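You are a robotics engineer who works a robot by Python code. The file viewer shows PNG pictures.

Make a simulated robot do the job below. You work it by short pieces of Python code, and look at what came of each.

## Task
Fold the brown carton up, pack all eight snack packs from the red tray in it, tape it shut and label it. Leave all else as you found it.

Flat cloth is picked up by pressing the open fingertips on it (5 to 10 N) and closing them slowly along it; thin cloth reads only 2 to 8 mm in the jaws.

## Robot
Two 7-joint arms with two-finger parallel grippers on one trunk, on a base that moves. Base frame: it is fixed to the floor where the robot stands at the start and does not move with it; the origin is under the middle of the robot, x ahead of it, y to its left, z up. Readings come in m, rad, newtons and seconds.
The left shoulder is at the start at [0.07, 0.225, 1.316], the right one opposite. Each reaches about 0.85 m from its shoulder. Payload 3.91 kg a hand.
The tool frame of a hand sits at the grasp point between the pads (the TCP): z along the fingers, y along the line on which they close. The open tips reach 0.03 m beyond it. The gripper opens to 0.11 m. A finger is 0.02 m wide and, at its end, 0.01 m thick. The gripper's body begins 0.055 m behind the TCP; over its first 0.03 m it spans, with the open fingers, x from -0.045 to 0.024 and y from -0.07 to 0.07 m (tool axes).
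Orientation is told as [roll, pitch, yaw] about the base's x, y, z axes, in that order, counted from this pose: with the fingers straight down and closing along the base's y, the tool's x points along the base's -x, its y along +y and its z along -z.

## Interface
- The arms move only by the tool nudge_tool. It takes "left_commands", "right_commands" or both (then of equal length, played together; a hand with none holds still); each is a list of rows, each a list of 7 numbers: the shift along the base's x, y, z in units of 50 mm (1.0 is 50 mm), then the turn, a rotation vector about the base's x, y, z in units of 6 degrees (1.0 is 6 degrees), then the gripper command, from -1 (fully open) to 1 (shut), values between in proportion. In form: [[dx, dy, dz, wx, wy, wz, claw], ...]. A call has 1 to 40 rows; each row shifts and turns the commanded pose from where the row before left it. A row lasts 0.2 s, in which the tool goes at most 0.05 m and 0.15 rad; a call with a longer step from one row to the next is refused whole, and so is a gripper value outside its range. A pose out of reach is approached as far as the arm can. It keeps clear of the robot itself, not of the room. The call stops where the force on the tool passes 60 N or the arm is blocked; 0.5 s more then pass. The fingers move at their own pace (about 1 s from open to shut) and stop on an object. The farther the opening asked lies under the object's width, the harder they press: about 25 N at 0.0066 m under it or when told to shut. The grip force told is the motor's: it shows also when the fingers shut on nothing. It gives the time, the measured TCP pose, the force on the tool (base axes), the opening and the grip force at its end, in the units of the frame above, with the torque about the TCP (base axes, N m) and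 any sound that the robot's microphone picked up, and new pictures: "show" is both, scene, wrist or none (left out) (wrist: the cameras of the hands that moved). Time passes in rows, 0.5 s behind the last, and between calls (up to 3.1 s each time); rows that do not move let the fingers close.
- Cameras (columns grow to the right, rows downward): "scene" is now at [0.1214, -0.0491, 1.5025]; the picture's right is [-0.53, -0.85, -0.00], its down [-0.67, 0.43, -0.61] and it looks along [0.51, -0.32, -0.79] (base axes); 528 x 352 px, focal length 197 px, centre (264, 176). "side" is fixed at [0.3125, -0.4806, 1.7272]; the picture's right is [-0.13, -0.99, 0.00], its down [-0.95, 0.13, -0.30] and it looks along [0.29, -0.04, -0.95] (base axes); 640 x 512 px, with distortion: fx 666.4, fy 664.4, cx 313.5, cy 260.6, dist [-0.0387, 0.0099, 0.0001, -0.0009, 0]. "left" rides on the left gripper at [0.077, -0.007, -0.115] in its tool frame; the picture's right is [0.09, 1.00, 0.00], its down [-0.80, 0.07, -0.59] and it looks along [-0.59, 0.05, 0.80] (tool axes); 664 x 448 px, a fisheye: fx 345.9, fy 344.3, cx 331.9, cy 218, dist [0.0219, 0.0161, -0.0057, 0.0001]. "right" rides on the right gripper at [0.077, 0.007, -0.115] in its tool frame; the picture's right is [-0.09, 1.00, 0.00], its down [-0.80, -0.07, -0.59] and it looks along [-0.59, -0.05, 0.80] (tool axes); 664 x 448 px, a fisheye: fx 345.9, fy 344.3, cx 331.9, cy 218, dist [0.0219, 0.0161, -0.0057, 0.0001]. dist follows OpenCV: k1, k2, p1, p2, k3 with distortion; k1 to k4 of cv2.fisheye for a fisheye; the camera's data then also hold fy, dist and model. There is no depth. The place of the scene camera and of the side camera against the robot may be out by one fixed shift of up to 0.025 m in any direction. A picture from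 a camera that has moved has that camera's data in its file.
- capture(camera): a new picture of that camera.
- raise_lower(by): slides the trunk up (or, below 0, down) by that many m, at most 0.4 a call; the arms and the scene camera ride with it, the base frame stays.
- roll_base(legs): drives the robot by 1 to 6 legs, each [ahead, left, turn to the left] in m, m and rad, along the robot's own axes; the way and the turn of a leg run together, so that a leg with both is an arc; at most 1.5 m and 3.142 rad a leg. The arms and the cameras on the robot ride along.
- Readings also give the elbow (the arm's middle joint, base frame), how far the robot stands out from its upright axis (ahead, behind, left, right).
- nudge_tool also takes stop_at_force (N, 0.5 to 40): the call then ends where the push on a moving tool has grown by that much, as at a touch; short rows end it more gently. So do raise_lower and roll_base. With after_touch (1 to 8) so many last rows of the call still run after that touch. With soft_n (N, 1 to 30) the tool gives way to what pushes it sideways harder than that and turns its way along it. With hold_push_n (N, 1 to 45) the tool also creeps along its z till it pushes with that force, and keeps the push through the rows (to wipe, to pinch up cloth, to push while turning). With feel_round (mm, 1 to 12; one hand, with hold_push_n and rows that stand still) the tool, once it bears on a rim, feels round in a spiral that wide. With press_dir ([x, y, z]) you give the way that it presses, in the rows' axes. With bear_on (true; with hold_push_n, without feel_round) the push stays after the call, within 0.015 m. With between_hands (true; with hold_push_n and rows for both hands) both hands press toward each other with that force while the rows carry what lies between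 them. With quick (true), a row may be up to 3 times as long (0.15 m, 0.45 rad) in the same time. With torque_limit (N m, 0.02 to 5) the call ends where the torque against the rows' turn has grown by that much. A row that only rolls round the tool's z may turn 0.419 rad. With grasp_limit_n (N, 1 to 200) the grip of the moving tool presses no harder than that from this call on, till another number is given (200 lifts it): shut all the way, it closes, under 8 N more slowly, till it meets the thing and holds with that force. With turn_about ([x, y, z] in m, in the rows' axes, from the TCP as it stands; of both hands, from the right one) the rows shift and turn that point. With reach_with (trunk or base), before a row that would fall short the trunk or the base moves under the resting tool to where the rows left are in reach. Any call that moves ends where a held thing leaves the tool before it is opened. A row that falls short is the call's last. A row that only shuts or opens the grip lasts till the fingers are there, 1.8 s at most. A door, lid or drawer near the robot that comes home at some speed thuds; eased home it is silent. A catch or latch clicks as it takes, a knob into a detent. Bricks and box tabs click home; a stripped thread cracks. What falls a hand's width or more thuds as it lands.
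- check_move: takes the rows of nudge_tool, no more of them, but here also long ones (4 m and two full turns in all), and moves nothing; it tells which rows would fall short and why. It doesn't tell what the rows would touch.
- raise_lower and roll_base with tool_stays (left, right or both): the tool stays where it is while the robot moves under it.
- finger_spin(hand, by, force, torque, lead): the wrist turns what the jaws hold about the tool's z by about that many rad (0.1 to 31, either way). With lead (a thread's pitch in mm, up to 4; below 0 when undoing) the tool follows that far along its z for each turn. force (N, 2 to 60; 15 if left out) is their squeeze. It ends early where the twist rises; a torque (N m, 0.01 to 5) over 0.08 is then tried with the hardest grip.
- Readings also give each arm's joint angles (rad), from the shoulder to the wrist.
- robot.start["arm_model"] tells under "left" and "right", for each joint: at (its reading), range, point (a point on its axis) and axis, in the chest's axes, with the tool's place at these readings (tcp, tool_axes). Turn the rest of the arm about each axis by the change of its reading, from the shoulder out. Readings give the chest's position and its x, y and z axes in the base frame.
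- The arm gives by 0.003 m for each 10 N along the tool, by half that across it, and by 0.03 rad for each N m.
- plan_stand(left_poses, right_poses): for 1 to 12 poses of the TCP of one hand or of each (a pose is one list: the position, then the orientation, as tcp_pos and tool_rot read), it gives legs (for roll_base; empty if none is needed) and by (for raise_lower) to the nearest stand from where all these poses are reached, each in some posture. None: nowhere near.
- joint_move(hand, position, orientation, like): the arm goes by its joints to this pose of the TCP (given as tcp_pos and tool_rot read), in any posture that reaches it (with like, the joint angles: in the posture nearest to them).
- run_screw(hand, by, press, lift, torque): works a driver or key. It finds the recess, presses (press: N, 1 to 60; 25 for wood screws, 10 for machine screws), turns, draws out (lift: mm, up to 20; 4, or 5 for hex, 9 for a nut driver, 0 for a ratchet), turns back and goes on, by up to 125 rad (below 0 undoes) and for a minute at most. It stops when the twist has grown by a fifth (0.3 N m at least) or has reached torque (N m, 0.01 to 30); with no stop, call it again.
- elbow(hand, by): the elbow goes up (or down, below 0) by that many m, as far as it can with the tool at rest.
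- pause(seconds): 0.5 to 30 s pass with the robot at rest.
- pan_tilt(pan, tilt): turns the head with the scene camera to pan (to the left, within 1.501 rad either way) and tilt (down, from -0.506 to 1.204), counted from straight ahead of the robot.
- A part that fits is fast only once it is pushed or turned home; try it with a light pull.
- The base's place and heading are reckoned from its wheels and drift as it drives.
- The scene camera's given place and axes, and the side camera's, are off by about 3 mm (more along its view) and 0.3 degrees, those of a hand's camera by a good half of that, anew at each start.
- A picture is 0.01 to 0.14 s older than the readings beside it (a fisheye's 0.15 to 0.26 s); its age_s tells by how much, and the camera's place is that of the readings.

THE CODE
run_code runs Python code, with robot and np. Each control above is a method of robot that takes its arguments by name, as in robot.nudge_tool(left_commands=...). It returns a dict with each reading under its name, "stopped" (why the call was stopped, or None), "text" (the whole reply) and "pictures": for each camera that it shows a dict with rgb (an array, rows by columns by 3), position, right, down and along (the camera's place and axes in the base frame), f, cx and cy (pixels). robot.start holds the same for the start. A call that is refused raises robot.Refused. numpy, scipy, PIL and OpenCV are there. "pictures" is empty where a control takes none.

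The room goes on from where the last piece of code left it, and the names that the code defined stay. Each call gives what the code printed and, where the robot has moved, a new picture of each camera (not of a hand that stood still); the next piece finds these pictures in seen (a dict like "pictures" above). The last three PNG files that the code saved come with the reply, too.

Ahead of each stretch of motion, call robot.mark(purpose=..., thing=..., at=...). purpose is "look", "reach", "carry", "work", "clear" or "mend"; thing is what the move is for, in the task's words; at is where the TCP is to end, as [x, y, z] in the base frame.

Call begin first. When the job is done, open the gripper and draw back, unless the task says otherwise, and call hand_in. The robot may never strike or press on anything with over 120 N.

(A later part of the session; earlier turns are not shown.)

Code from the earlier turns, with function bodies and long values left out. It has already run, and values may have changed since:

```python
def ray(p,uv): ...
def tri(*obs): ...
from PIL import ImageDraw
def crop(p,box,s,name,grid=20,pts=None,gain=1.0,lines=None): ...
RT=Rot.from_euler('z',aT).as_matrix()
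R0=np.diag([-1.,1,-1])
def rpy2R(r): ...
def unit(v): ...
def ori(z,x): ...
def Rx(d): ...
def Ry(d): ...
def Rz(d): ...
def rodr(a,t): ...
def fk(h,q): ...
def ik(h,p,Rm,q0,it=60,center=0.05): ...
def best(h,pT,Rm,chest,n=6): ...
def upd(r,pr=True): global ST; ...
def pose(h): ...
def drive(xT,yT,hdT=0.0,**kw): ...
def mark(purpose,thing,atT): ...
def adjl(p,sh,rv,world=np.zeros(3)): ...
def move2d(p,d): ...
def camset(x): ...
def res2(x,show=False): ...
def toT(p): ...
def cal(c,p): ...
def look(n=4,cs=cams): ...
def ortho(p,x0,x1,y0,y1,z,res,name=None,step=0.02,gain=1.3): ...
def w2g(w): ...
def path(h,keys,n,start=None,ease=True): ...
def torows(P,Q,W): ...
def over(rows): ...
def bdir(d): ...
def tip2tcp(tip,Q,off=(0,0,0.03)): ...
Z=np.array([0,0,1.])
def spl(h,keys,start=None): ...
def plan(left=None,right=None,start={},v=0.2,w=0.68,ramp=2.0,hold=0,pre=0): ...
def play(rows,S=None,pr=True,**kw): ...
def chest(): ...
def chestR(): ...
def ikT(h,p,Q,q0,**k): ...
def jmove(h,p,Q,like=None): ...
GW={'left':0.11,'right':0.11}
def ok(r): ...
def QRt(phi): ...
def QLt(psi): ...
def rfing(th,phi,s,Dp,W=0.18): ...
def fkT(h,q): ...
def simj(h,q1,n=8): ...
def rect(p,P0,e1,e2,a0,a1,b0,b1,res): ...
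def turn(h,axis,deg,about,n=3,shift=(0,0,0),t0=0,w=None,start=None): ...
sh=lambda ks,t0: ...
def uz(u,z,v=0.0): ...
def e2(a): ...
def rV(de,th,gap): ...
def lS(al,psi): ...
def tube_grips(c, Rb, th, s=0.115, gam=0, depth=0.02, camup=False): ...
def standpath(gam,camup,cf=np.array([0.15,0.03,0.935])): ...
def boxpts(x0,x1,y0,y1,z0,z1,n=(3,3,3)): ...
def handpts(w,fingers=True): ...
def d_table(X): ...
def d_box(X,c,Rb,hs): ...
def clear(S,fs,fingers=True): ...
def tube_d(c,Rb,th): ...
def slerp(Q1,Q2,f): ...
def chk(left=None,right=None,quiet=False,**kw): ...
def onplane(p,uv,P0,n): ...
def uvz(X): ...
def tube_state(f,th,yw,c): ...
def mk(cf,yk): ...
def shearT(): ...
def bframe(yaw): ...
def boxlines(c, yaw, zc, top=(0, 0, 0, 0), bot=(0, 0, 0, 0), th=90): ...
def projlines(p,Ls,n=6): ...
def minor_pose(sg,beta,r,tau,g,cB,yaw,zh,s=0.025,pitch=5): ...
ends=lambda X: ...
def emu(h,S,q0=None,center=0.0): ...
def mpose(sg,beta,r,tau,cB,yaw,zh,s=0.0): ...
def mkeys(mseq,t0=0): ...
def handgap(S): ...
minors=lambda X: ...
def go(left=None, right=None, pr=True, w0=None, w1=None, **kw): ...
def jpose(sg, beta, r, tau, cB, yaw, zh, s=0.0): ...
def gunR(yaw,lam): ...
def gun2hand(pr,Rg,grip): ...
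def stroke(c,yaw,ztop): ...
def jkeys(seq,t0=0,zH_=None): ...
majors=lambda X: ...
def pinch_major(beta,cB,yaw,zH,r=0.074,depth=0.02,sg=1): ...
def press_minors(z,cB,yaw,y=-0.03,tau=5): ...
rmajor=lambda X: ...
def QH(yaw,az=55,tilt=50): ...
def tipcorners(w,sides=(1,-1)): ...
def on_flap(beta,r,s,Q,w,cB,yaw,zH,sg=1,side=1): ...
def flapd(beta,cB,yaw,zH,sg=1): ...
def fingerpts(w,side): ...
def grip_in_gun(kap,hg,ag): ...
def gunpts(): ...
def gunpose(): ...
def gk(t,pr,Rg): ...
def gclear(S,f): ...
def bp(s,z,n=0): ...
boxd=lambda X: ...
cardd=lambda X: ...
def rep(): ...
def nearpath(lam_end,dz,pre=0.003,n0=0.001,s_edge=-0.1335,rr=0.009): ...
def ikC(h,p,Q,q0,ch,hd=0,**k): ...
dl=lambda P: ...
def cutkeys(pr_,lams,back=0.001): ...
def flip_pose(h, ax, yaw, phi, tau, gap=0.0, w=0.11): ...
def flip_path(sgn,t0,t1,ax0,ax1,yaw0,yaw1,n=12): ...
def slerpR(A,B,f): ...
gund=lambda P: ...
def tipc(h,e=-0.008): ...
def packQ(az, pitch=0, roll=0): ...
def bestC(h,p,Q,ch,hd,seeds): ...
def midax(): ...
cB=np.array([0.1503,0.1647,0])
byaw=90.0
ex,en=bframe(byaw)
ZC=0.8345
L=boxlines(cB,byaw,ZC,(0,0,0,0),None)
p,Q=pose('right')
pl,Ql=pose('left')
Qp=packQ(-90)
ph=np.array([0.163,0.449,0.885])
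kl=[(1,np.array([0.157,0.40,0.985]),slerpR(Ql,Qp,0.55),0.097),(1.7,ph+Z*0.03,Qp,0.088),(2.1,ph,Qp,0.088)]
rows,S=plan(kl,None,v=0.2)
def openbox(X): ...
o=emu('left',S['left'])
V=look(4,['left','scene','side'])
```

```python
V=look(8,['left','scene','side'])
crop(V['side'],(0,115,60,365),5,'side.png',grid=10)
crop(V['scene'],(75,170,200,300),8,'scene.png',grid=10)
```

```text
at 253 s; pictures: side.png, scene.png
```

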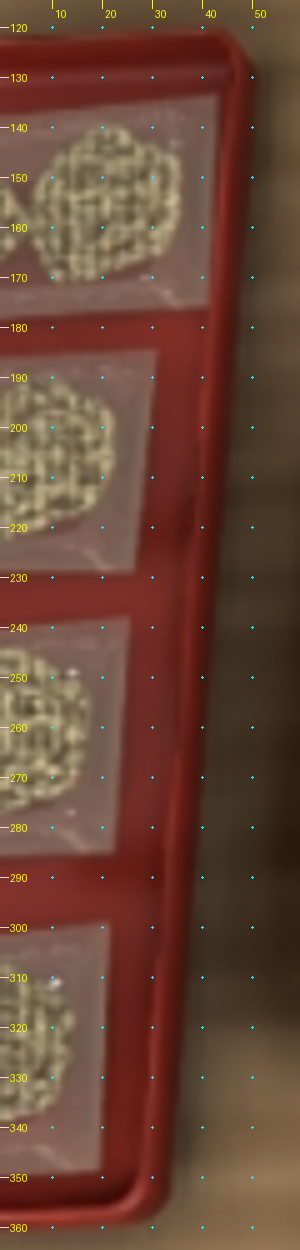

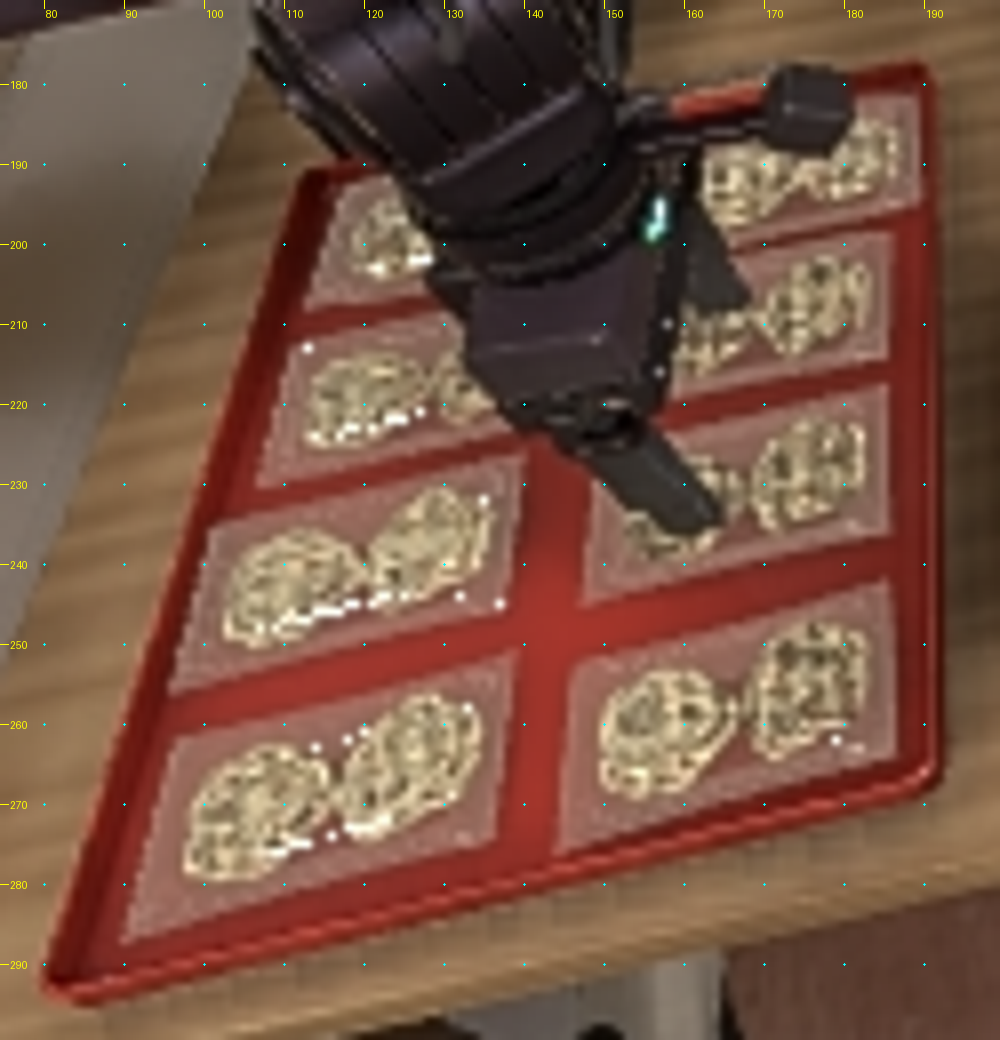

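```python
Lc_,Sc,Sd=V['left'],V['scene'],V['side']
for nm,a,b,c in (('r1 far-right',(436.5,49),(185.7,242),(21.5,299)),('r1 near-right',(541,63),(186.7,264.3),(19.5,349)),('r1 near-left',(501,215),(143.7,276.2),None),('r1 far-left',(413,215),(145.7,252.3),None),
               ('r2 far-right',(276,41),(185.3,217.3),(25.5,238)),('r2 near-right',(402,46),(185.8,236),(22.5,285)),('r2 near-left',(382,214),(147,245.3),None),
               ('r3 far-right',(139.5,47.5),(186.2,198.3),(31,184.3)),('r3 near-right',(251.5,42),(185.5,214),(26.5,229)),('r4 near-right',(119.5,28),(189.8,195.3),(41.2,176)),('r4 far-right',(38,48),(189.3,181),(43.2,133.3))):
    print(nm,tri((Lc_,np.array(a)),(Sc,np.array(b))), tri((Lc_,np.array(a)),(Sd,np.array(c)))[0] if c else '')
print('rim near-right',tri((Lc_,np.array((560,47.))),(Sc,np.array((191,266.5)))))
print('nest r1 right centre',tri((Lc_,np.array((478,103.))),(Sc,np.array((175.5,255.8)))))
print('nest r2 right centre',tri((Lc_,np.array((333,95.))),(Sc,np.array((175.5,228.5)))))
ortho(Lc_,0.0,0.42,0.34,0.58,0.795,0.0004,'o1.png')
ortho(Sc,0.0,0.42,0.34,0.72,0.795,0.0004,'o2.png');
```

```text
r1 far-right (array([0.1085, 0.3928, 0.8014]), [[0.1, 1.5], [0.3, -0.1]]) [0.1103 0.3896 0.8011]
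r1 near-right (array([0.037 , 0.3867, 0.8006]), [[0.0, 1.3], [0.3, -0.1]]) [0.0391 0.3839 0.8013]
r1 near-left (array([0.0276, 0.505 , 0.8019]), [[-0.5, 2.0], [0.6, 0.0]]) 
r1 far-left (array([0.0992, 0.512 , 0.801 ]), [[-0.7, 2.4], [0.7, 0.1]]) 
r2 far-right (array([0.1991, 0.3974, 0.8055]), [[0.4, 1.4], [0.2, -0.1]]) [0.2035 0.3966 0.7934]
r2 near-right (array([0.1291, 0.3938, 0.8019]), [[0.1, 0.7], [0.1, -0.0]]) [0.1308 0.391  0.8003]
r2 near-left (array([0.1223, 0.5127, 0.8006]), [[-0.5, 1.7], [0.5, 0.1]]) 
r3 far-right (array([0.2828, 0.3992, 0.8043]), [[0.3, 0.3], [0.1, -0.0]]) [0.2981 0.4029 0.7784]
r3 near-right (array([0.2131, 0.3981, 0.8046]), [[0.2, 0.7], [0.1, -0.0]]) [0.2194 0.3987 0.7879]
r4 near-right (array([0.2954, 0.3863, 0.8039]), [[1.1, 0.6], [0.1, -0.2]]) [0.3111 0.3878 0.7805]
r4 far-right (array([0.3691, 0.3914, 0.802 ]), [[-1.4, 0.7], [0.1, 0.2]]) [0.3836 0.3921 0.7845]
rim near-right (array([0.0273, 0.3731, 0.8025]), [[0.1, 1.7], [0.4, -0.1]])
nest r1 right centre (array([0.0719, 0.4229, 0.796 ]), [[-0.1, 1.7], [0.4, -0.1]])
nest r2 right centre (array([0.165 , 0.429 , 0.7998]), [[0.1, 2.0], [0.4, -0.1]])
at 253 s; pictures: o1.png, o2.png
```

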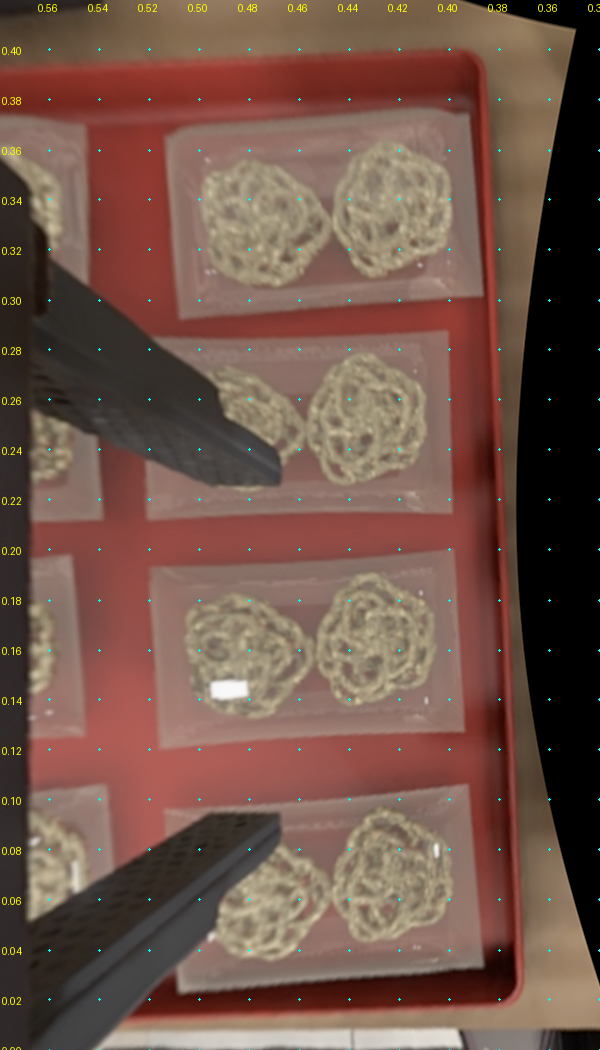

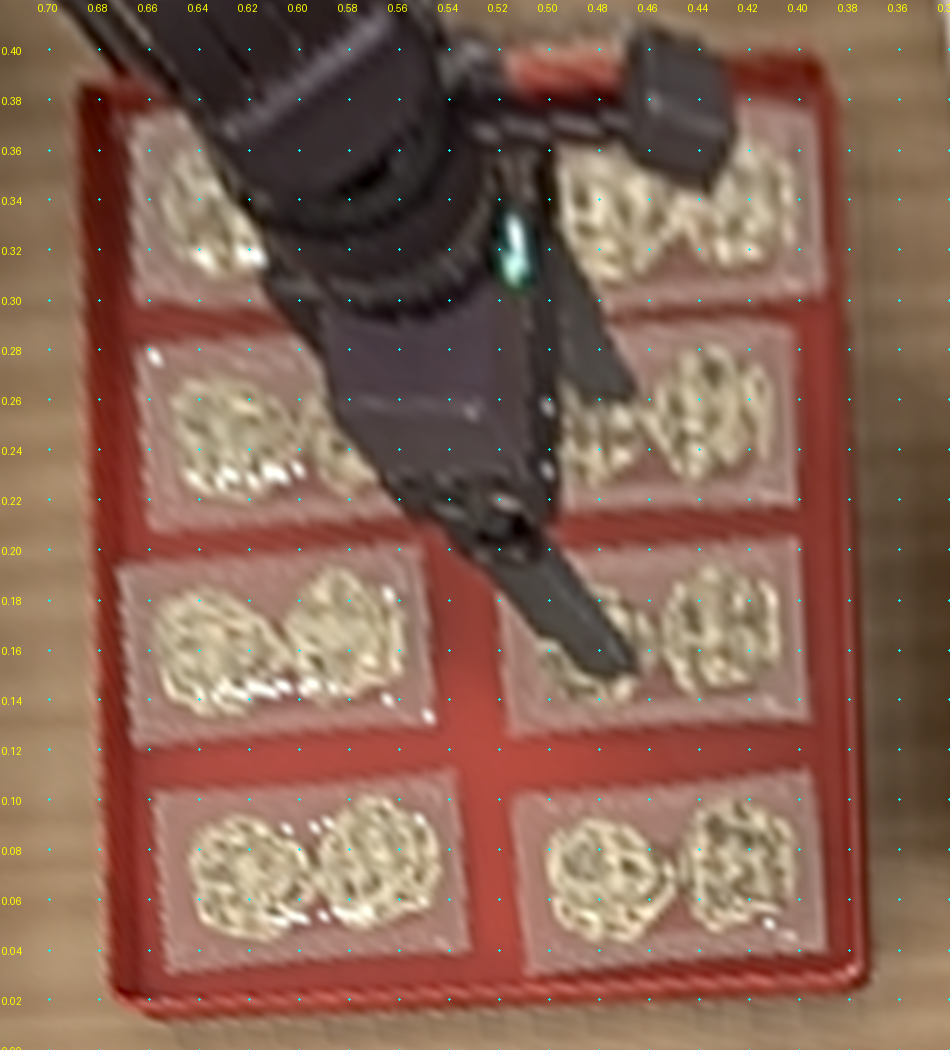

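```python
c2=np.array([0.161,0.4546]); Qp=packQ(-90+3.2)
pg=np.r_[c2,0.8195]
mark('reach','snack pack',pg)
r=go([(0.6,pg+Z*0.045,Qp,0.078),(1,pg+Z*0.027,Qp,0.078)],None,v=0.1,pr=False)
r=go([(0.3,pg+Z*0.02,Qp,0.078),(1,pg,Qp,0.078)],None,v=0.025,stop_at_force=4)
if not r['stopped']:
    r=play({'left':[[0,0,0,0,0,0,1.0]]*2},None,grasp_limit_n=8)
V=look(2,['left'])
crop(V['left'],(132,0,532,300),3,'left.png',grid=0)
```

```text
t=256.0 stopped=None
 l p=[0.1634 0.4545 0.8182] z=[-0. -0. -1.] x=[ 0.06 -1.    0.  ] F=[-0.  -0.8 -0.4] M=[-0.03 -0.03  0.02] w=0.0779 g=0.0 q=[ 1.48  1.04 -1.98  1.71 -1.09 -0.1  -2.22]
 r p=[ 0.1486 -0.0306  1.0116] z=[ 0.01  0.89 -0.47] x=[0.   0.47 0.89] F=[-0.1  0.3 -0.6] M=[ 0.01 -0.01  0.02] w=0.1096 g=0.1 q=[ 1.78  0.9  -2.19  1.48 -0.34  1.1  -2.22]
 | left joints allow a turn about the tool's z of: [0.873, -5.236] stops so far: 3, the hardest at 62 N
   left off by [ 2.4 -0.1 -1.3] mm 0.3 deg
t=257.5 stopped=None
 l p=[0.1631 0.4545 0.8185] z=[ 0.   -0.01 -1.  ] x=[ 0.06 -1.    0.01] F=[ 0.  -0.2 -0.4] M=[-0.    0.02 -0.04] w=0.0690 g=6.2 q=[ 1.48  1.05 -1.98  1.72 -1.09 -0.11 -2.22]
 r p=[ 0.1486 -0.0306  1.0115] z=[ 0.01  0.89 -0.47] x=[0.   0.47 0.89] F=[-0.7  0.  -0.1] M=[-0.02 -0.01  0.  ] w=0.1096 g=0.0 q=[ 1.78  0.9  -2.19  1.48 -0.34  1.1  -2.22]
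 | left joints allow a turn about the tool's z of: [0.873, -5.236] stops so far: 3, the hardest at 62 N
at 258 s; pictures: scene, left, side, left.png
```

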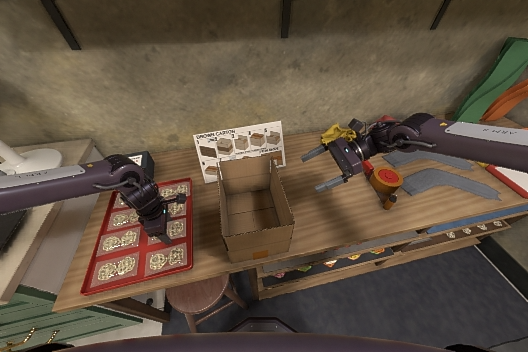

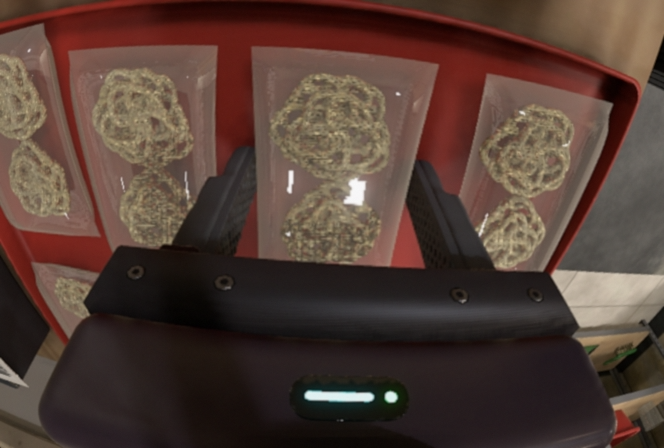

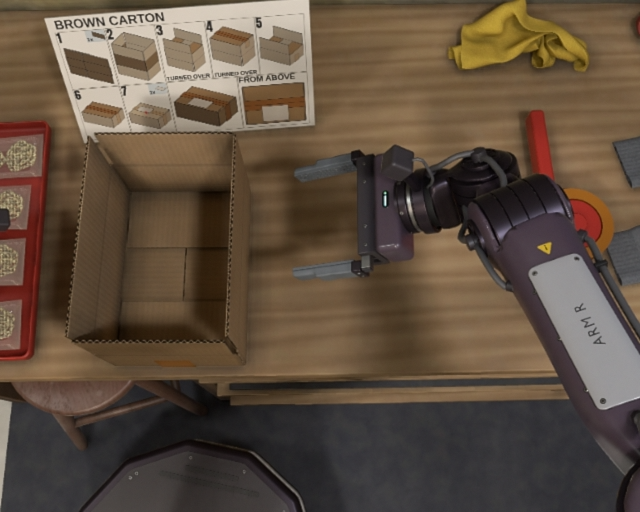

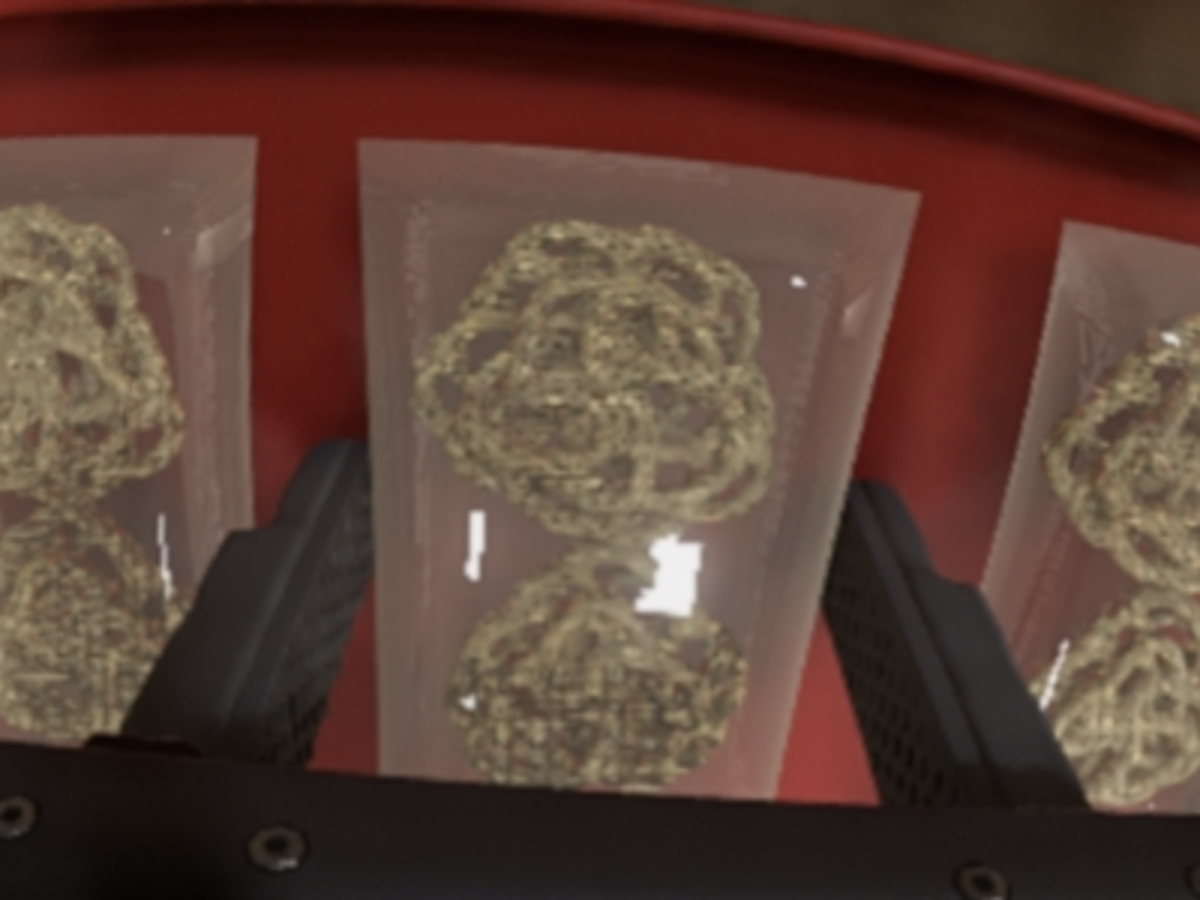

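```python
PKD=0.0175   # pack centre beyond the TCP (vertical)
def packpts(pitch=0):
    P=boxpts(-0.06,0.06,-0.035,0.035,-0.0165,0.0165,(5,3,2))+[0,0,PKD]
    return P@(packQ(180,pitch).T@R0).T if pitch else P
def box_pose(s,side,layer,pitch=0,n=0.034,al=15,dz=0):
    Q=Rz(byaw-90)@Rx(side*al)@packQ(0,pitch)
    return bp(s,0.786+0.0424+0.033*layer+dz,side*n),Q
def pclear(S,pitch,f): return np.array([f(p+packpts(pitch)@Q.T).min() for p,Q in zip(S[0],S[1])])
def carry_keys(s,side,layer,pitch=0,n=0.034):
    p,Q=pose('left'); pe,Qe=box_pose(s,side,layer,pitch,n)
    Qt=Ry(-12)@Rz(byaw-90)@Rx(-4)@packQ(0,pitch)           # over the flap
    sin_=s*0.55
    y1=max(0.36,p[1]-0.11)
    return [(0.45,p+Z*0.05,Q,None),
        (1.35,np.array([0.6*p[0]+0.4*(cB[0]+sin_),y1+0.02,0.985]),slerpR(Q,Qt,0.55),None),
        (2.1,bp(sin_,1.04,0.10),Qt,None),
        (2.8,bp(sin_,1.0,side*0.008+0.004),Ry(-4)@slerpR(Rz(byaw-90)@packQ(0,pitch),Qe,0.45),None),
        (3.5,bp(0.9*s,pe[2]+0.062,side*(n-0.007)),Qe,None),
        (4.0,pe+Z*0.012,Qe,None)]
def review(kl,pitch=None,**kw):
    rows,S=plan(kl,None,**kw); o=emu('left',S['left'])
    hd_=np.array([openbox(p+handpts(w)@q.T).min() for p,q,w in zip(*S['left'])])
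    print('hand-carton',(hd_*1000).round(0).astype(int))
    if pitch is not None: print('pack-carton',(pclear(S['left'],pitch,openbox)*1000).round(0).astype(int))
    print('card',min(cardd(p+handpts(w)@q.T).min() for p,q,w in zip(*S['left'])).round(3),'margin',np.round([m for q,e,m,pts in o],2).min(),'err',max(e for q,e,m,pts in o).round(4),o[-1][0].round(2))
    return ok(chk(kl,None,**kw)),S
GW['left']=0.069
kl=carry_keys(-0.066,-1,0)
review(kl,0,v=0.22);
```

```text
hand-carton [ 98  98  96  93  95 101 100  91  77  58  40  28  26  41  25  29  33  22  12   6   3]
pack-carton [134 134 131 117 103  90  78  66  53  40  31  29  21  21  12  38  34  24  14   7   4]
card 0.187 margin 0.01 err 0.0 [ 1.44  0.37 -1.88  1.72 -0.97 -0.16 -0.07]
20 rows: every row is in reach
at 258 s; pictures: scene, side
```

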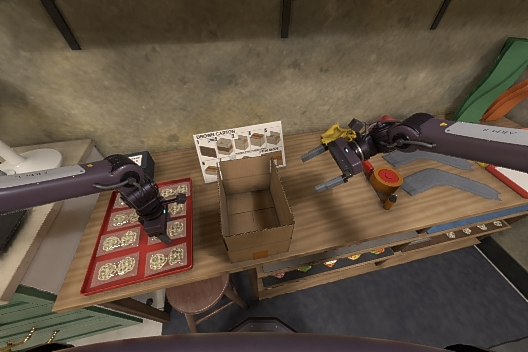

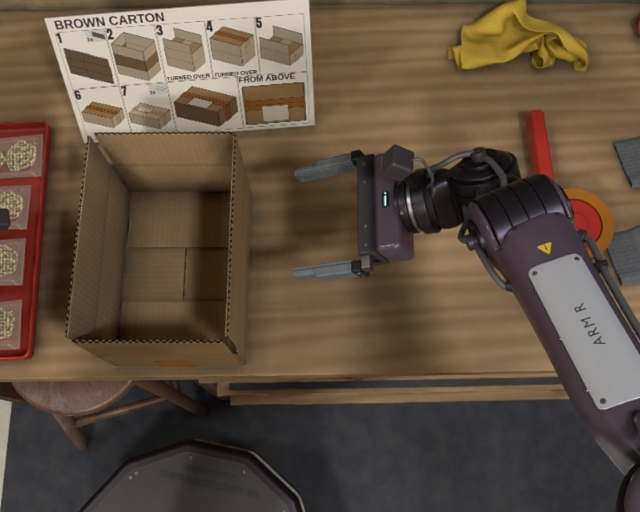

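```python
def carry_keys(s,side,layer,pitch=0,n=0.034):
    p,Q=pose('left'); pe,Qe=box_pose(s,side,layer,pitch,n)
    Qt=Ry(-14)@Rz(byaw-90)@Rx(-4)@packQ(0,pitch)           # over the flap
    sin_=s*0.5
    y1=max(0.36,p[1]-0.11)
    return [(0.45,p+Z*0.05,Q,None),
        (1.35,np.array([0.6*p[0]+0.4*(cB[0]+sin_),y1+0.02,0.99]),slerpR(Q,Qt,0.55),None),
        (2.1,bp(sin_,1.045,0.09),Qt,None),
        (2.75,bp(sin_,1.005,side*0.006+0.002),Ry(-5)@slerpR(Rz(byaw-90)@packQ(0,pitch),Qe,0.45),None),
        (3.5,bp(0.9*s,pe[2]+0.062,side*(n-0.007)),Qe,None),
        (4.0,pe+Z*0.012,Qe,None)]
def review(kl,pitch=None,**kw):
    rows,S=plan(kl,None,**kw); o=emu('left',S['left']); P_,Q_,W_=S['left']
    if pitch is not None: W_=np.full(len(P_),0.069)
    hd_=np.array([openbox(p+handpts(w)@q.T).min() for p,q,w in zip(P_,Q_,W_)])
    print('hand-carton',(hd_*1000).round(0).astype(int)); mn=hd_.min()
    if pitch is not None: pc=pclear(S['left'],pitch,openbox); print('pack-carton',(pc*1000).round(0).astype(int)); mn=min(mn,pc.min())
    print('card',min(cardd(p+handpts(w)@q.T).min() for p,q,w in zip(P_,Q_,W_)).round(3),'margin',np.round([m for q,e,m,pts in o],2).min(),'err',max(e for q,e,m,pts in o).round(4),o[-1][0].round(2))
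    return ok(chk(kl,None,**kw)) and mn>0.001,S
def vslow(T,fast=0.22,slow=0.1): return lambda t: fast if t<T else slow
def set_down(s,side,layer,pitch=0,n=0.034,depth=0.004):
    pe,Qe=box_pose(s,side,layer,pitch,n)
    r=go([(0.4,pe+Z*0.006,Qe,None),(1,pe-Z*depth,Qe,None)],None,v=0.025,ramp=1,stop_at_force=2.5,pr=False)
    p,Q=pose('left'); print('set: stopped',bool(r['stopped']),'s,n,dz',((p-pe)*1000).round(1),'F',(np.array(r['left_force'])@RT).round(1),'w',round(r['left_grip_width'],4),'heard' in r['text'] and r['text'].split('heard')[1][:30]); return r
GW['left']=0.0
kl=carry_keys(-0.066,-1,0)
g_,S=review(kl,0,v=vslow(3.4))
if g_:
    mark('carry','snack pack into the carton',box_pose(-0.066,-1,0)[0])
    r=go(kl,None,v=vslow(3.4))
    if not r['stopped']: r=set_down(-0.066,-1,0)
V=look(2,['left','side'])
crop(V['side'],(40,110,280,380),3,'side.png',lines=projlines(V['side'],boxlines(cB,byaw,ZC,(0,0,0,0),None)))
```

```text
hand-carton [ 98  98  96  94  97 104 103  95  79  59  41  29  29  45  31  32  34  23  14  10   7   4   3]
pack-carton [134 134 131 117 104  91  79  67  54  41  32  32  20  22  16  39  39  27  16  11   8   5   4]
card 0.187 margin 0.01 err 0.0 [ 1.44  0.37 -1.89  1.72 -0.96 -0.16 -0.07]
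22 rows: every row is in reach
t=262.5 stopped=None
 l p=[0.0842 0.1304 0.8406] z=[ 0.   -0.26 -0.97] x=[ 1. -0.  0.] F=[-1.1 -0.3 -0.4] M=[ 0.01 -0.01  0.01] w=0.0690 g=6.3 q=[ 1.6   0.31 -2.08  1.73 -0.81 -0.06  0.02]
 r p=[ 0.148  -0.0319  1.011 ] z=[ 0.01  0.89 -0.47] x=[0.   0.47 0.89] F=[0.5 0.3 0.1] M=[-0.04 -0.02  0.02] w=0.1096 g=0.0 q=[ 1.8   0.9  -2.2   1.48 -0.32  1.1  -2.21]
 | left joints allow a turn about the tool's z of: [3.316, -3.316] stops so far: 3, the hardest at 62 N
   left off by [-0.1 -0.3  0.2] mm 0.2 deg
set: stopped True s,n,dz [-0.3 -0.3 -0.5] F [-0.1 -0.  -0.4] w 0.069 False
at 264 s; pictures: scene, left, side, side.png
```

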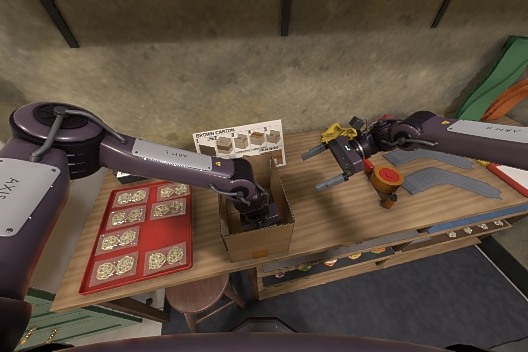

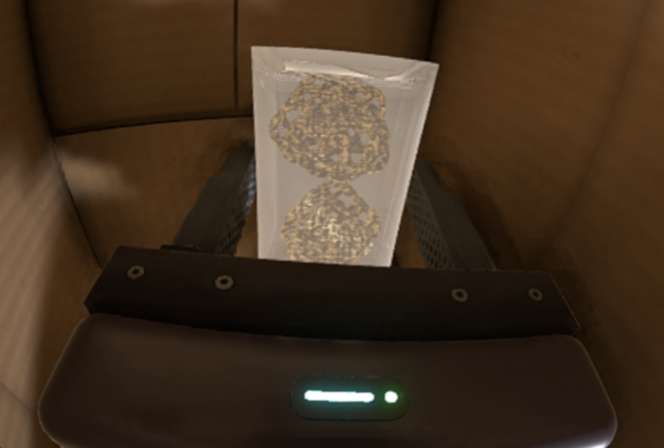

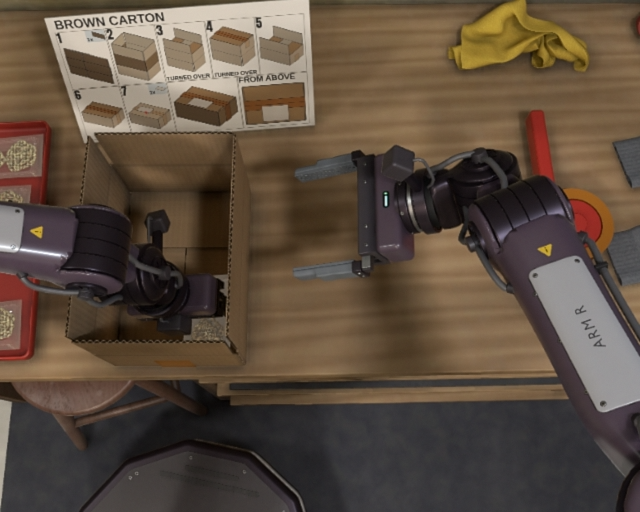

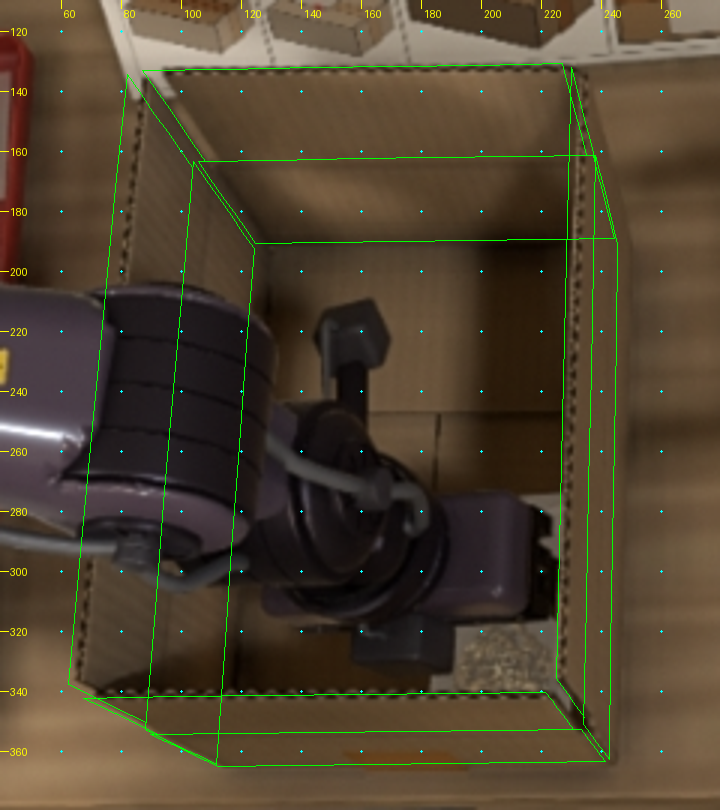

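```python
def back_keys(pg,Qg,wopen,hover=None,wrel=0.075):
    p,Q=pose('left'); s=(p-bp(0,0))@ex; sin_=s*0.6
    Qv=Rz(byaw-90)@packQ(0,0)
    Qt=Ry(-14)@slerpR(Qv,Qg,0.3)
    ks=[(0.5,p-Q[:,2]*0.045,Q,wrel),
        (1.3,bp(sin_,0.975,0.003),Ry(-5)@slerpR(Q,Qv,0.7),wrel),
        (2.0,bp(sin_,1.035,0.085),Qt,wrel),
        (2.75,np.array([0.45*(cB[0]+sin_)+0.55*pg[0],0.36+0.4*(pg[1]-0.45),0.995]),Ry(-8)@slerpR(Qv,Qg,0.8),wopen),
        (3.6,pg+Z*0.06,Qg,wopen)]
    if hover is None: ks.append((4.2,pg,Qg,wopen))
    else: ks.append((4.0,pg+Z*hover,Qg,wopen))
    return ks
def shut(lim=8):
    r=play({'left':[[0,0,0,0,0,0,1.0]]*2},None,pr=False,grasp_limit_n=lim); GW['left']=0.0
    print('grip w=%.4f g=%.1f'%(r['left_grip_width'],r['left_grip_force']),pose('left')[0].round(4)); return r
pg=np.array([0.068,0.449,0.8355]); Qg=packQ(94.5)
GW['left']=0.075
kl=back_keys(pg,Qg,0.08)
vb=lambda t: 0.12 if t<0.5 else (0.22 if t<3.6 else 0.1)
g_,S=review(kl,None,v=vb)
if g_:
    mark('reach','snack pack',pg)
    r=go(kl,None,v=vb,w0={'left':0.075})
    V=look(2,['left','side'])
    crop(V['side'],(40,110,280,380),3,'side.png')
    if not r['stopped']: r=shut()
```

```text
hand-carton [  3   6  12  18  23  31  17  10  20  31  36  27  24  32  49  74  97 116 137 142 142 142 142]
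card 0.228 margin 0.09 err 0.0 [ 1.75  1.2  -2.28  2.12 -1.07 -0.22  1.13]
22 rows: every row is in reach
t=269.4 stopped=None
 l p=[0.0666 0.446  0.8342] z=[ 0. -0. -1.] x=[-0.08  1.   -0.  ] F=[-0.6  0.3  0.3] M=[ 0.   -0.03 -0.01] w=0.0801 g=0.0 q=[ 1.62  1.21 -2.15  2.1  -1.09 -0.24  1.12]
 r p=[ 0.1481 -0.0313  1.0109] z=[ 0.01  0.89 -0.47] x=[0.   0.47 0.89] F=[-0.1  0.1  0.2] M=[ 0.01  0.   -0.02] w=0.1096 g=0.0 q=[ 1.8   0.9  -2.2   1.49 -0.32  1.1  -2.21]
 | left joints allow a turn about the tool's z of: [4.189, -1.92] stops so far: 3, the hardest at 62 N
   left off by [-1.4 -3.  -1.3] mm 0.3 deg
grip w=0.0521 g=6.7 [0.0673 0.4448 0.8373]
at 272 s; pictures: scene, left, side, side.png
```

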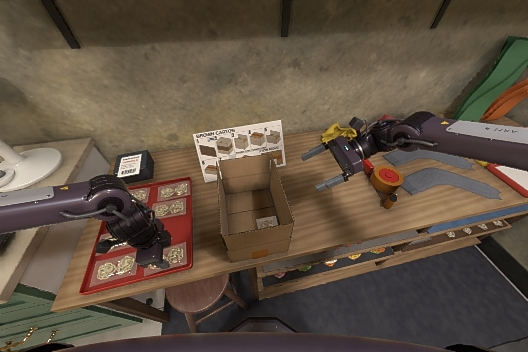

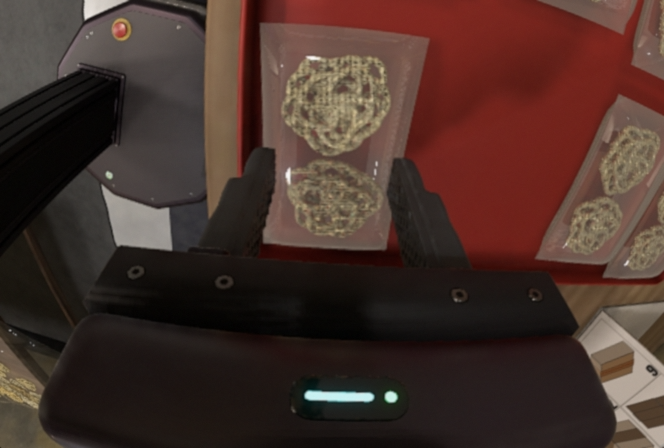

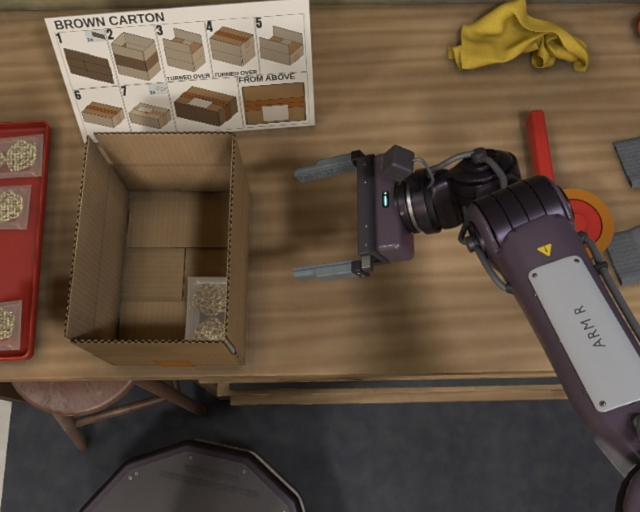

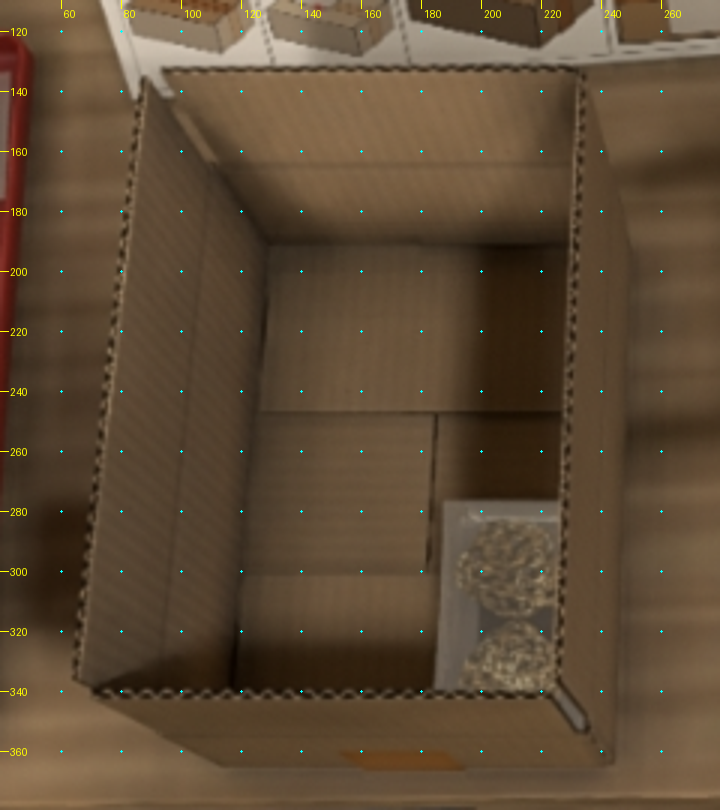

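```python
p,Q=pose('left')
pg=np.array([0.0755,0.447,0.8185])
GW['left']=0.064
kl=[(0.6,np.array([0.078,0.447,0.8375]),Qg,0.064),(1.1,np.array([0.0755,0.447,0.8375]),Qg,0.078),(2.2,pg+[0,0,0.003],Qg,0.078)]
mark('mend','snack pack',pg)
r=go(kl,None,v=0.025,ramp=1,w0={'left':0.064},stop_at_force=5)
V=look(2,['left']); crop(V['left'],(132,0,532,300),2.5,'left.png',grid=0)
if not r['stopped']: r=shut()
```

```text
t=275.2 stopped=None
 l p=[0.0749 0.4532 0.8185] z=[-0. -0. -1.] x=[-0.08  1.   -0.  ] F=[-0.8 -0.9  0. ] M=[-0.02  0.01  0.  ] w=0.0781 g=0.2 q=[ 1.58  1.18 -2.15  2.04 -1.05 -0.24  1.07]
 r p=[ 0.1485 -0.0305  1.0128] z=[ 0.01  0.89 -0.47] x=[0.   0.47 0.89] F=[-0.2  0.3  0.2] M=[-0.01 -0.   -0.01] w=0.1096 g=0.0 q=[ 1.8   0.9  -2.2   1.49 -0.32  1.1  -2.21]
 | left joints allow a turn about the tool's z of: [4.189, -1.92] stops so far: 3, the hardest at 62 N
   left off by [-0.6  6.2 -3. ] mm 0.2 deg
grip w=0.0690 g=7.6 [0.0768 0.4514 0.8183]
at 277 s; pictures: scene, left, side, left.png
```

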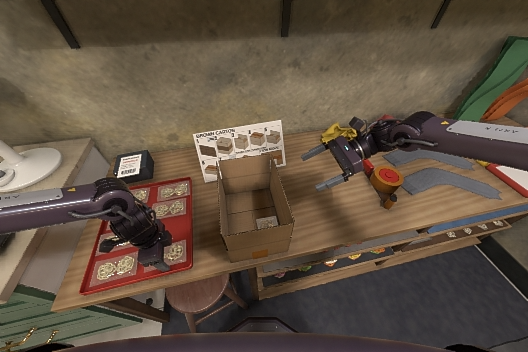

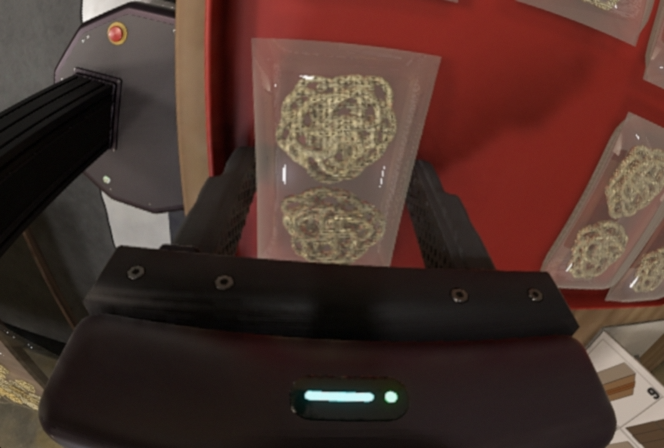

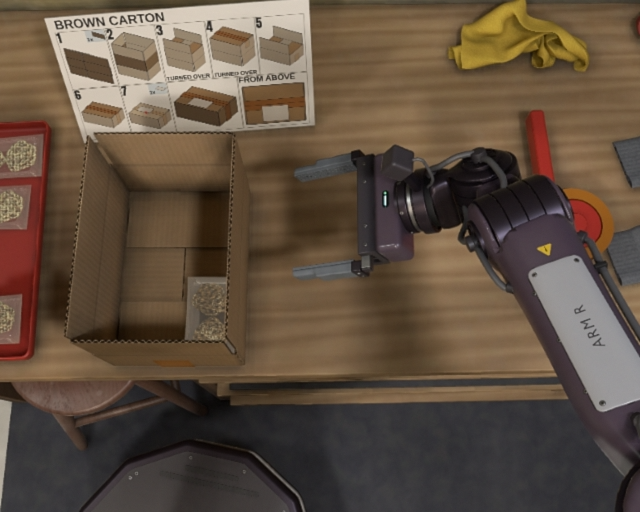

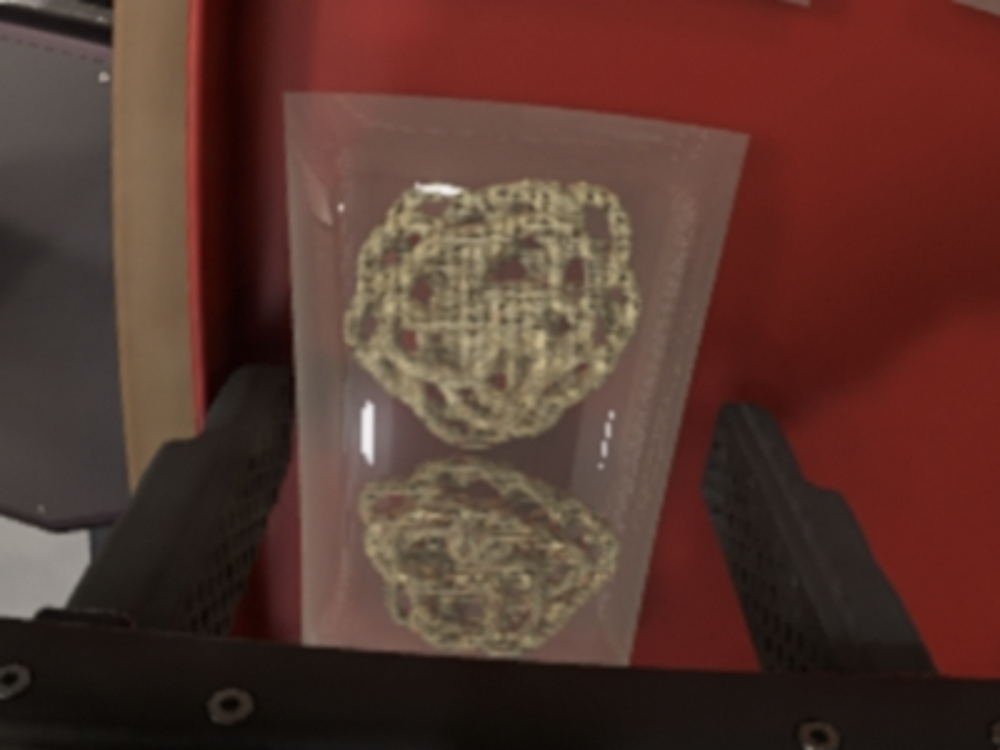

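```python
def endoff(uvs,P=None):
    P=P or look(1,['left'])['left']; p,Q=pose('left'); o=np.array(P['position']); out=[]
    for uv in uvs:
        d=ray(P,np.array(uv,float)); t=((p+Q[:,2]*0.018-o)@Q[:,2])/(d@Q[:,2]); out.append(Q.T@(o+d*t-p))
    return np.array(out).round(4)
print(endoff([(252,47),(438,64),(251,39),(440,57)]))
kl=carry_keys(-0.069,1,0)
g_,S=review(kl,0,v=vslow(3.4))
if g_:
    mark('carry','snack pack into the carton',box_pose(-0.069,1,0)[0])
    r=go(kl,None,v=vslow(3.4))
    if not r['stopped']: r=set_down(-0.069,1,0)
V=look(2,['left','side','scene'])
ortho(V['scene'],0.0,0.42,0.34,0.72,0.80,0.0004,'o2.png');
```

```text
[[ 0.055  -0.0346  0.018 ]
 [ 0.0552  0.0358  0.018 ]
 [ 0.0581 -0.035   0.018 ]
 [ 0.0581  0.0361  0.018 ]]
hand-carton [145 145 143 134 122 113 106  96  90  76  57  40  29  30  43  33  28  34  25  15  10   7   4   3]
pack-carton [131 131 130 120 108  96  85  74  63  51  38  26  15  15  22  18  30  37  24  13   8   5   2   1]
card 0.238 margin 0.02 err 0.0 [ 1.63  0.07 -2.09  1.58 -1.31  0.08  0.13]
23 rows: every row is in reach
t=281.6 stopped=None
 l p=[0.0797 0.1995 0.8393] z=[ 0.01  0.25 -0.97] x=[1.   0.   0.01] F=[ 0.1 -0.5  0.7] M=[-0.02  0.02  0.02] w=0.0690 g=7.7 q=[ 1.73  0.01 -2.24  1.62 -1.15  0.18  0.2 ]
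 r p=[ 0.1479 -0.0314  1.0121] z=[ 0.01  0.89 -0.47] x=[0.   0.47 0.89] F=[-0.4 -0.3 -0.4] M=[-0.03  0.02  0.03] w=0.1096 g=0.0 q=[ 1.8   0.91 -2.2   1.49 -0.32  1.1  -2.21]
 | left joints allow a turn about the tool's z of: [3.316, -2.793] stops so far: 3, the hardest at 62 N
   left off by [-1.6  0.8 -1.1] mm 0.5 deg
set: stopped True s,n,dz [ 0.7 -1.7 -0.6] F [-0.1 -0.2 -0.1] w 0.069 False
at 283 s; pictures: scene, left, side, o2.png
```

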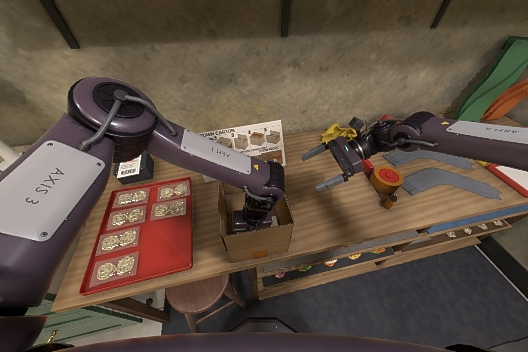

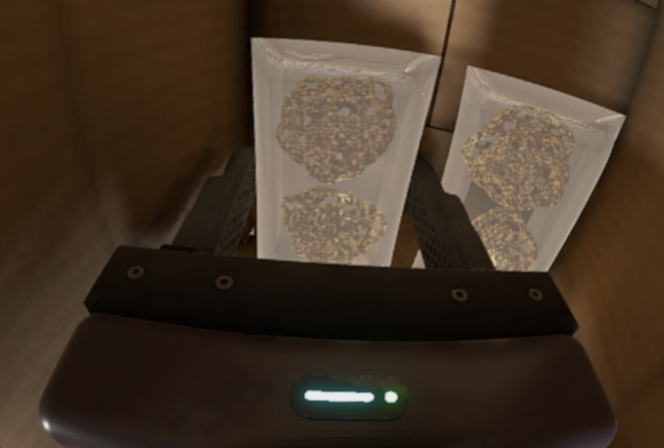

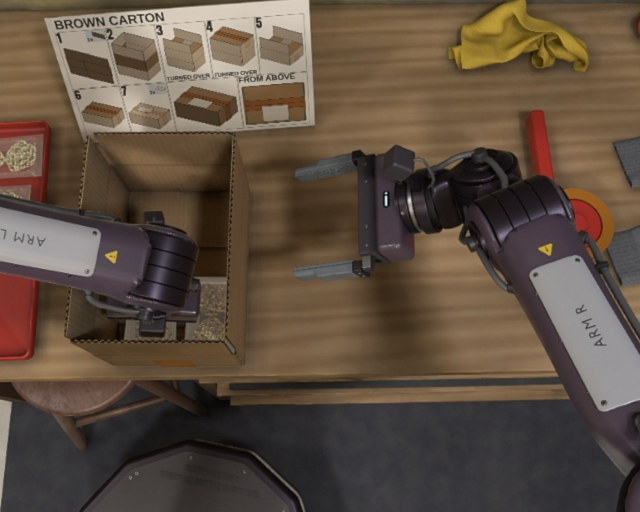

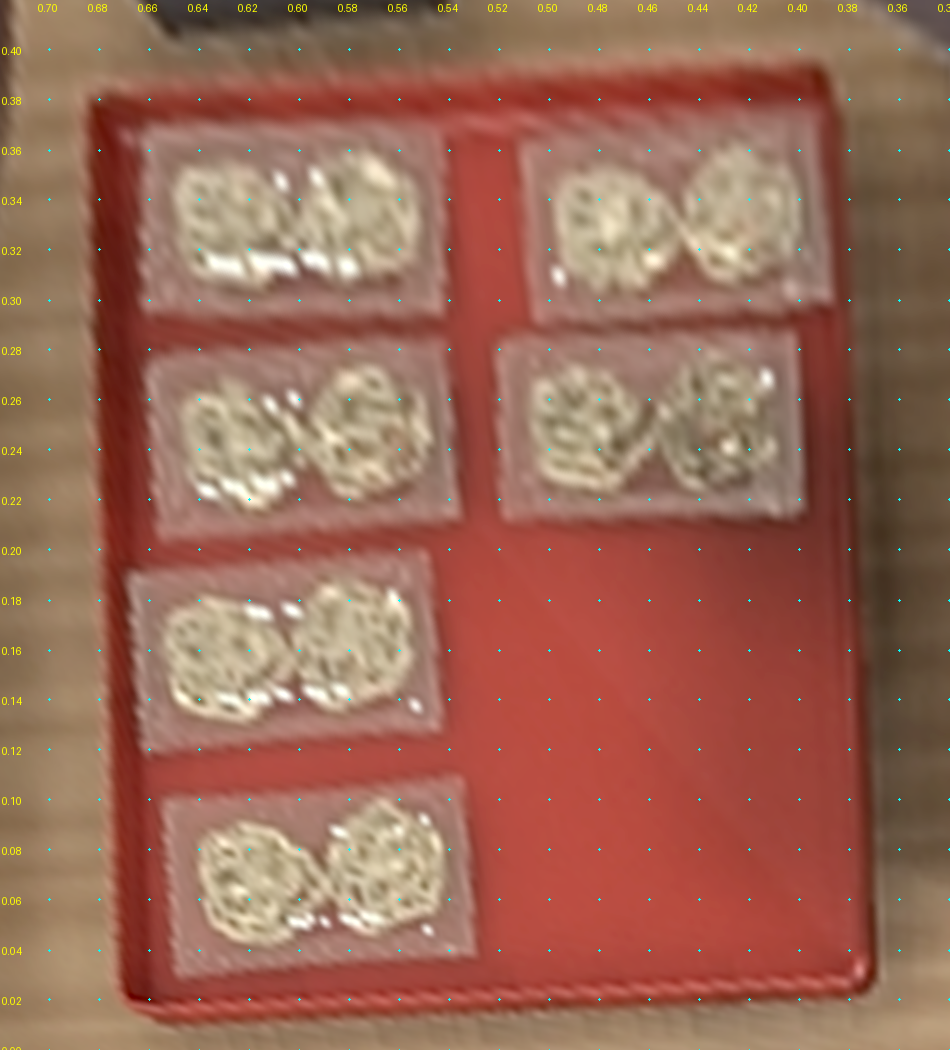

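```python
def foot(pg,Qg,w,name='o1.png',P=None,rad=0.075):
    P=P or look(3,['left'])['left']; res=0.0002
    x0,x1,y0,y1=pg[0]-rad,pg[0]+rad,pg[1]-rad,pg[1]+rad
    im=ortho(P,x0,x1,y0,y1,0.80,res,None,step=0.01); d=ImageDraw.Draw(im)
    zt=Qg[:,2]; c=pg+zt*(0.80-pg[2])/zt[2]; u=unit(np.r_[Qg[:2,0],0]); v=Qg[:,1]
    for s_ in (-1,1):
        C=[c+u*a+v*s_*(w/2+b) for a,b in ((-.011,0),(.011,0),(.011,.01),(-.011,.01),(-.011,0))]
        d.line([((y1-q[1])/res,(x1-q[0])/res) for q in C],fill='lime')
    im.save(name)
PIT=22
pg=np.array([0.158,0.6056,0.8195]); Qg=packQ(94.3,PIT)
GW['left']=0.075
kl=back_keys(pg,Qg,0.078,hover=0.036)
g_,S=review(kl,None,v=vb)
if g_:
    mark('reach','snack pack',pg)
    r=go(kl,None,v=vb,w0={'left':0.075})
    foot(pg,Qg,0.078)
```

```text
hand-carton [  5   8  14  18  21  37  21  14  22  34  32  25  38  65  89 107 136 166 194 219 239 234 231]
card 0.231 margin 0.0 err 0.0 [ 1.95  1.05 -2.54  1.72 -1.22 -0.15  0.9 ]
22 rows: every row is in reach
t=288.9 stopped=None
 l p=[0.1559 0.6059 0.8565] z=[-0.03  0.37 -0.93] x=[-0.07  0.92  0.38] F=[-0.4 -0.9 -0.5] M=[ 0.    0.   -0.02] w=0.0790 g=0.1 q=[ 1.84  1.11 -2.37  1.7  -1.3  -0.2   0.86]
 r p=[ 0.1482 -0.0319  1.0116] z=[ 0.01  0.89 -0.47] x=[0.   0.47 0.89] F=[ 0.7  0.5 -0.3] M=[-0.    0.03  0.  ] w=0.1096 g=0.0 q=[ 1.8   0.91 -2.2   1.49 -0.32  1.1  -2.2 ]
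 | left joints allow a turn about the tool's z of: [3.84, -2.094] stops so far: 3, the hardest at 62 N
   left off by [-2.1  0.3  1. ] mm 0.2 deg
at 289 s; pictures: scene, left, side, o1.png
```

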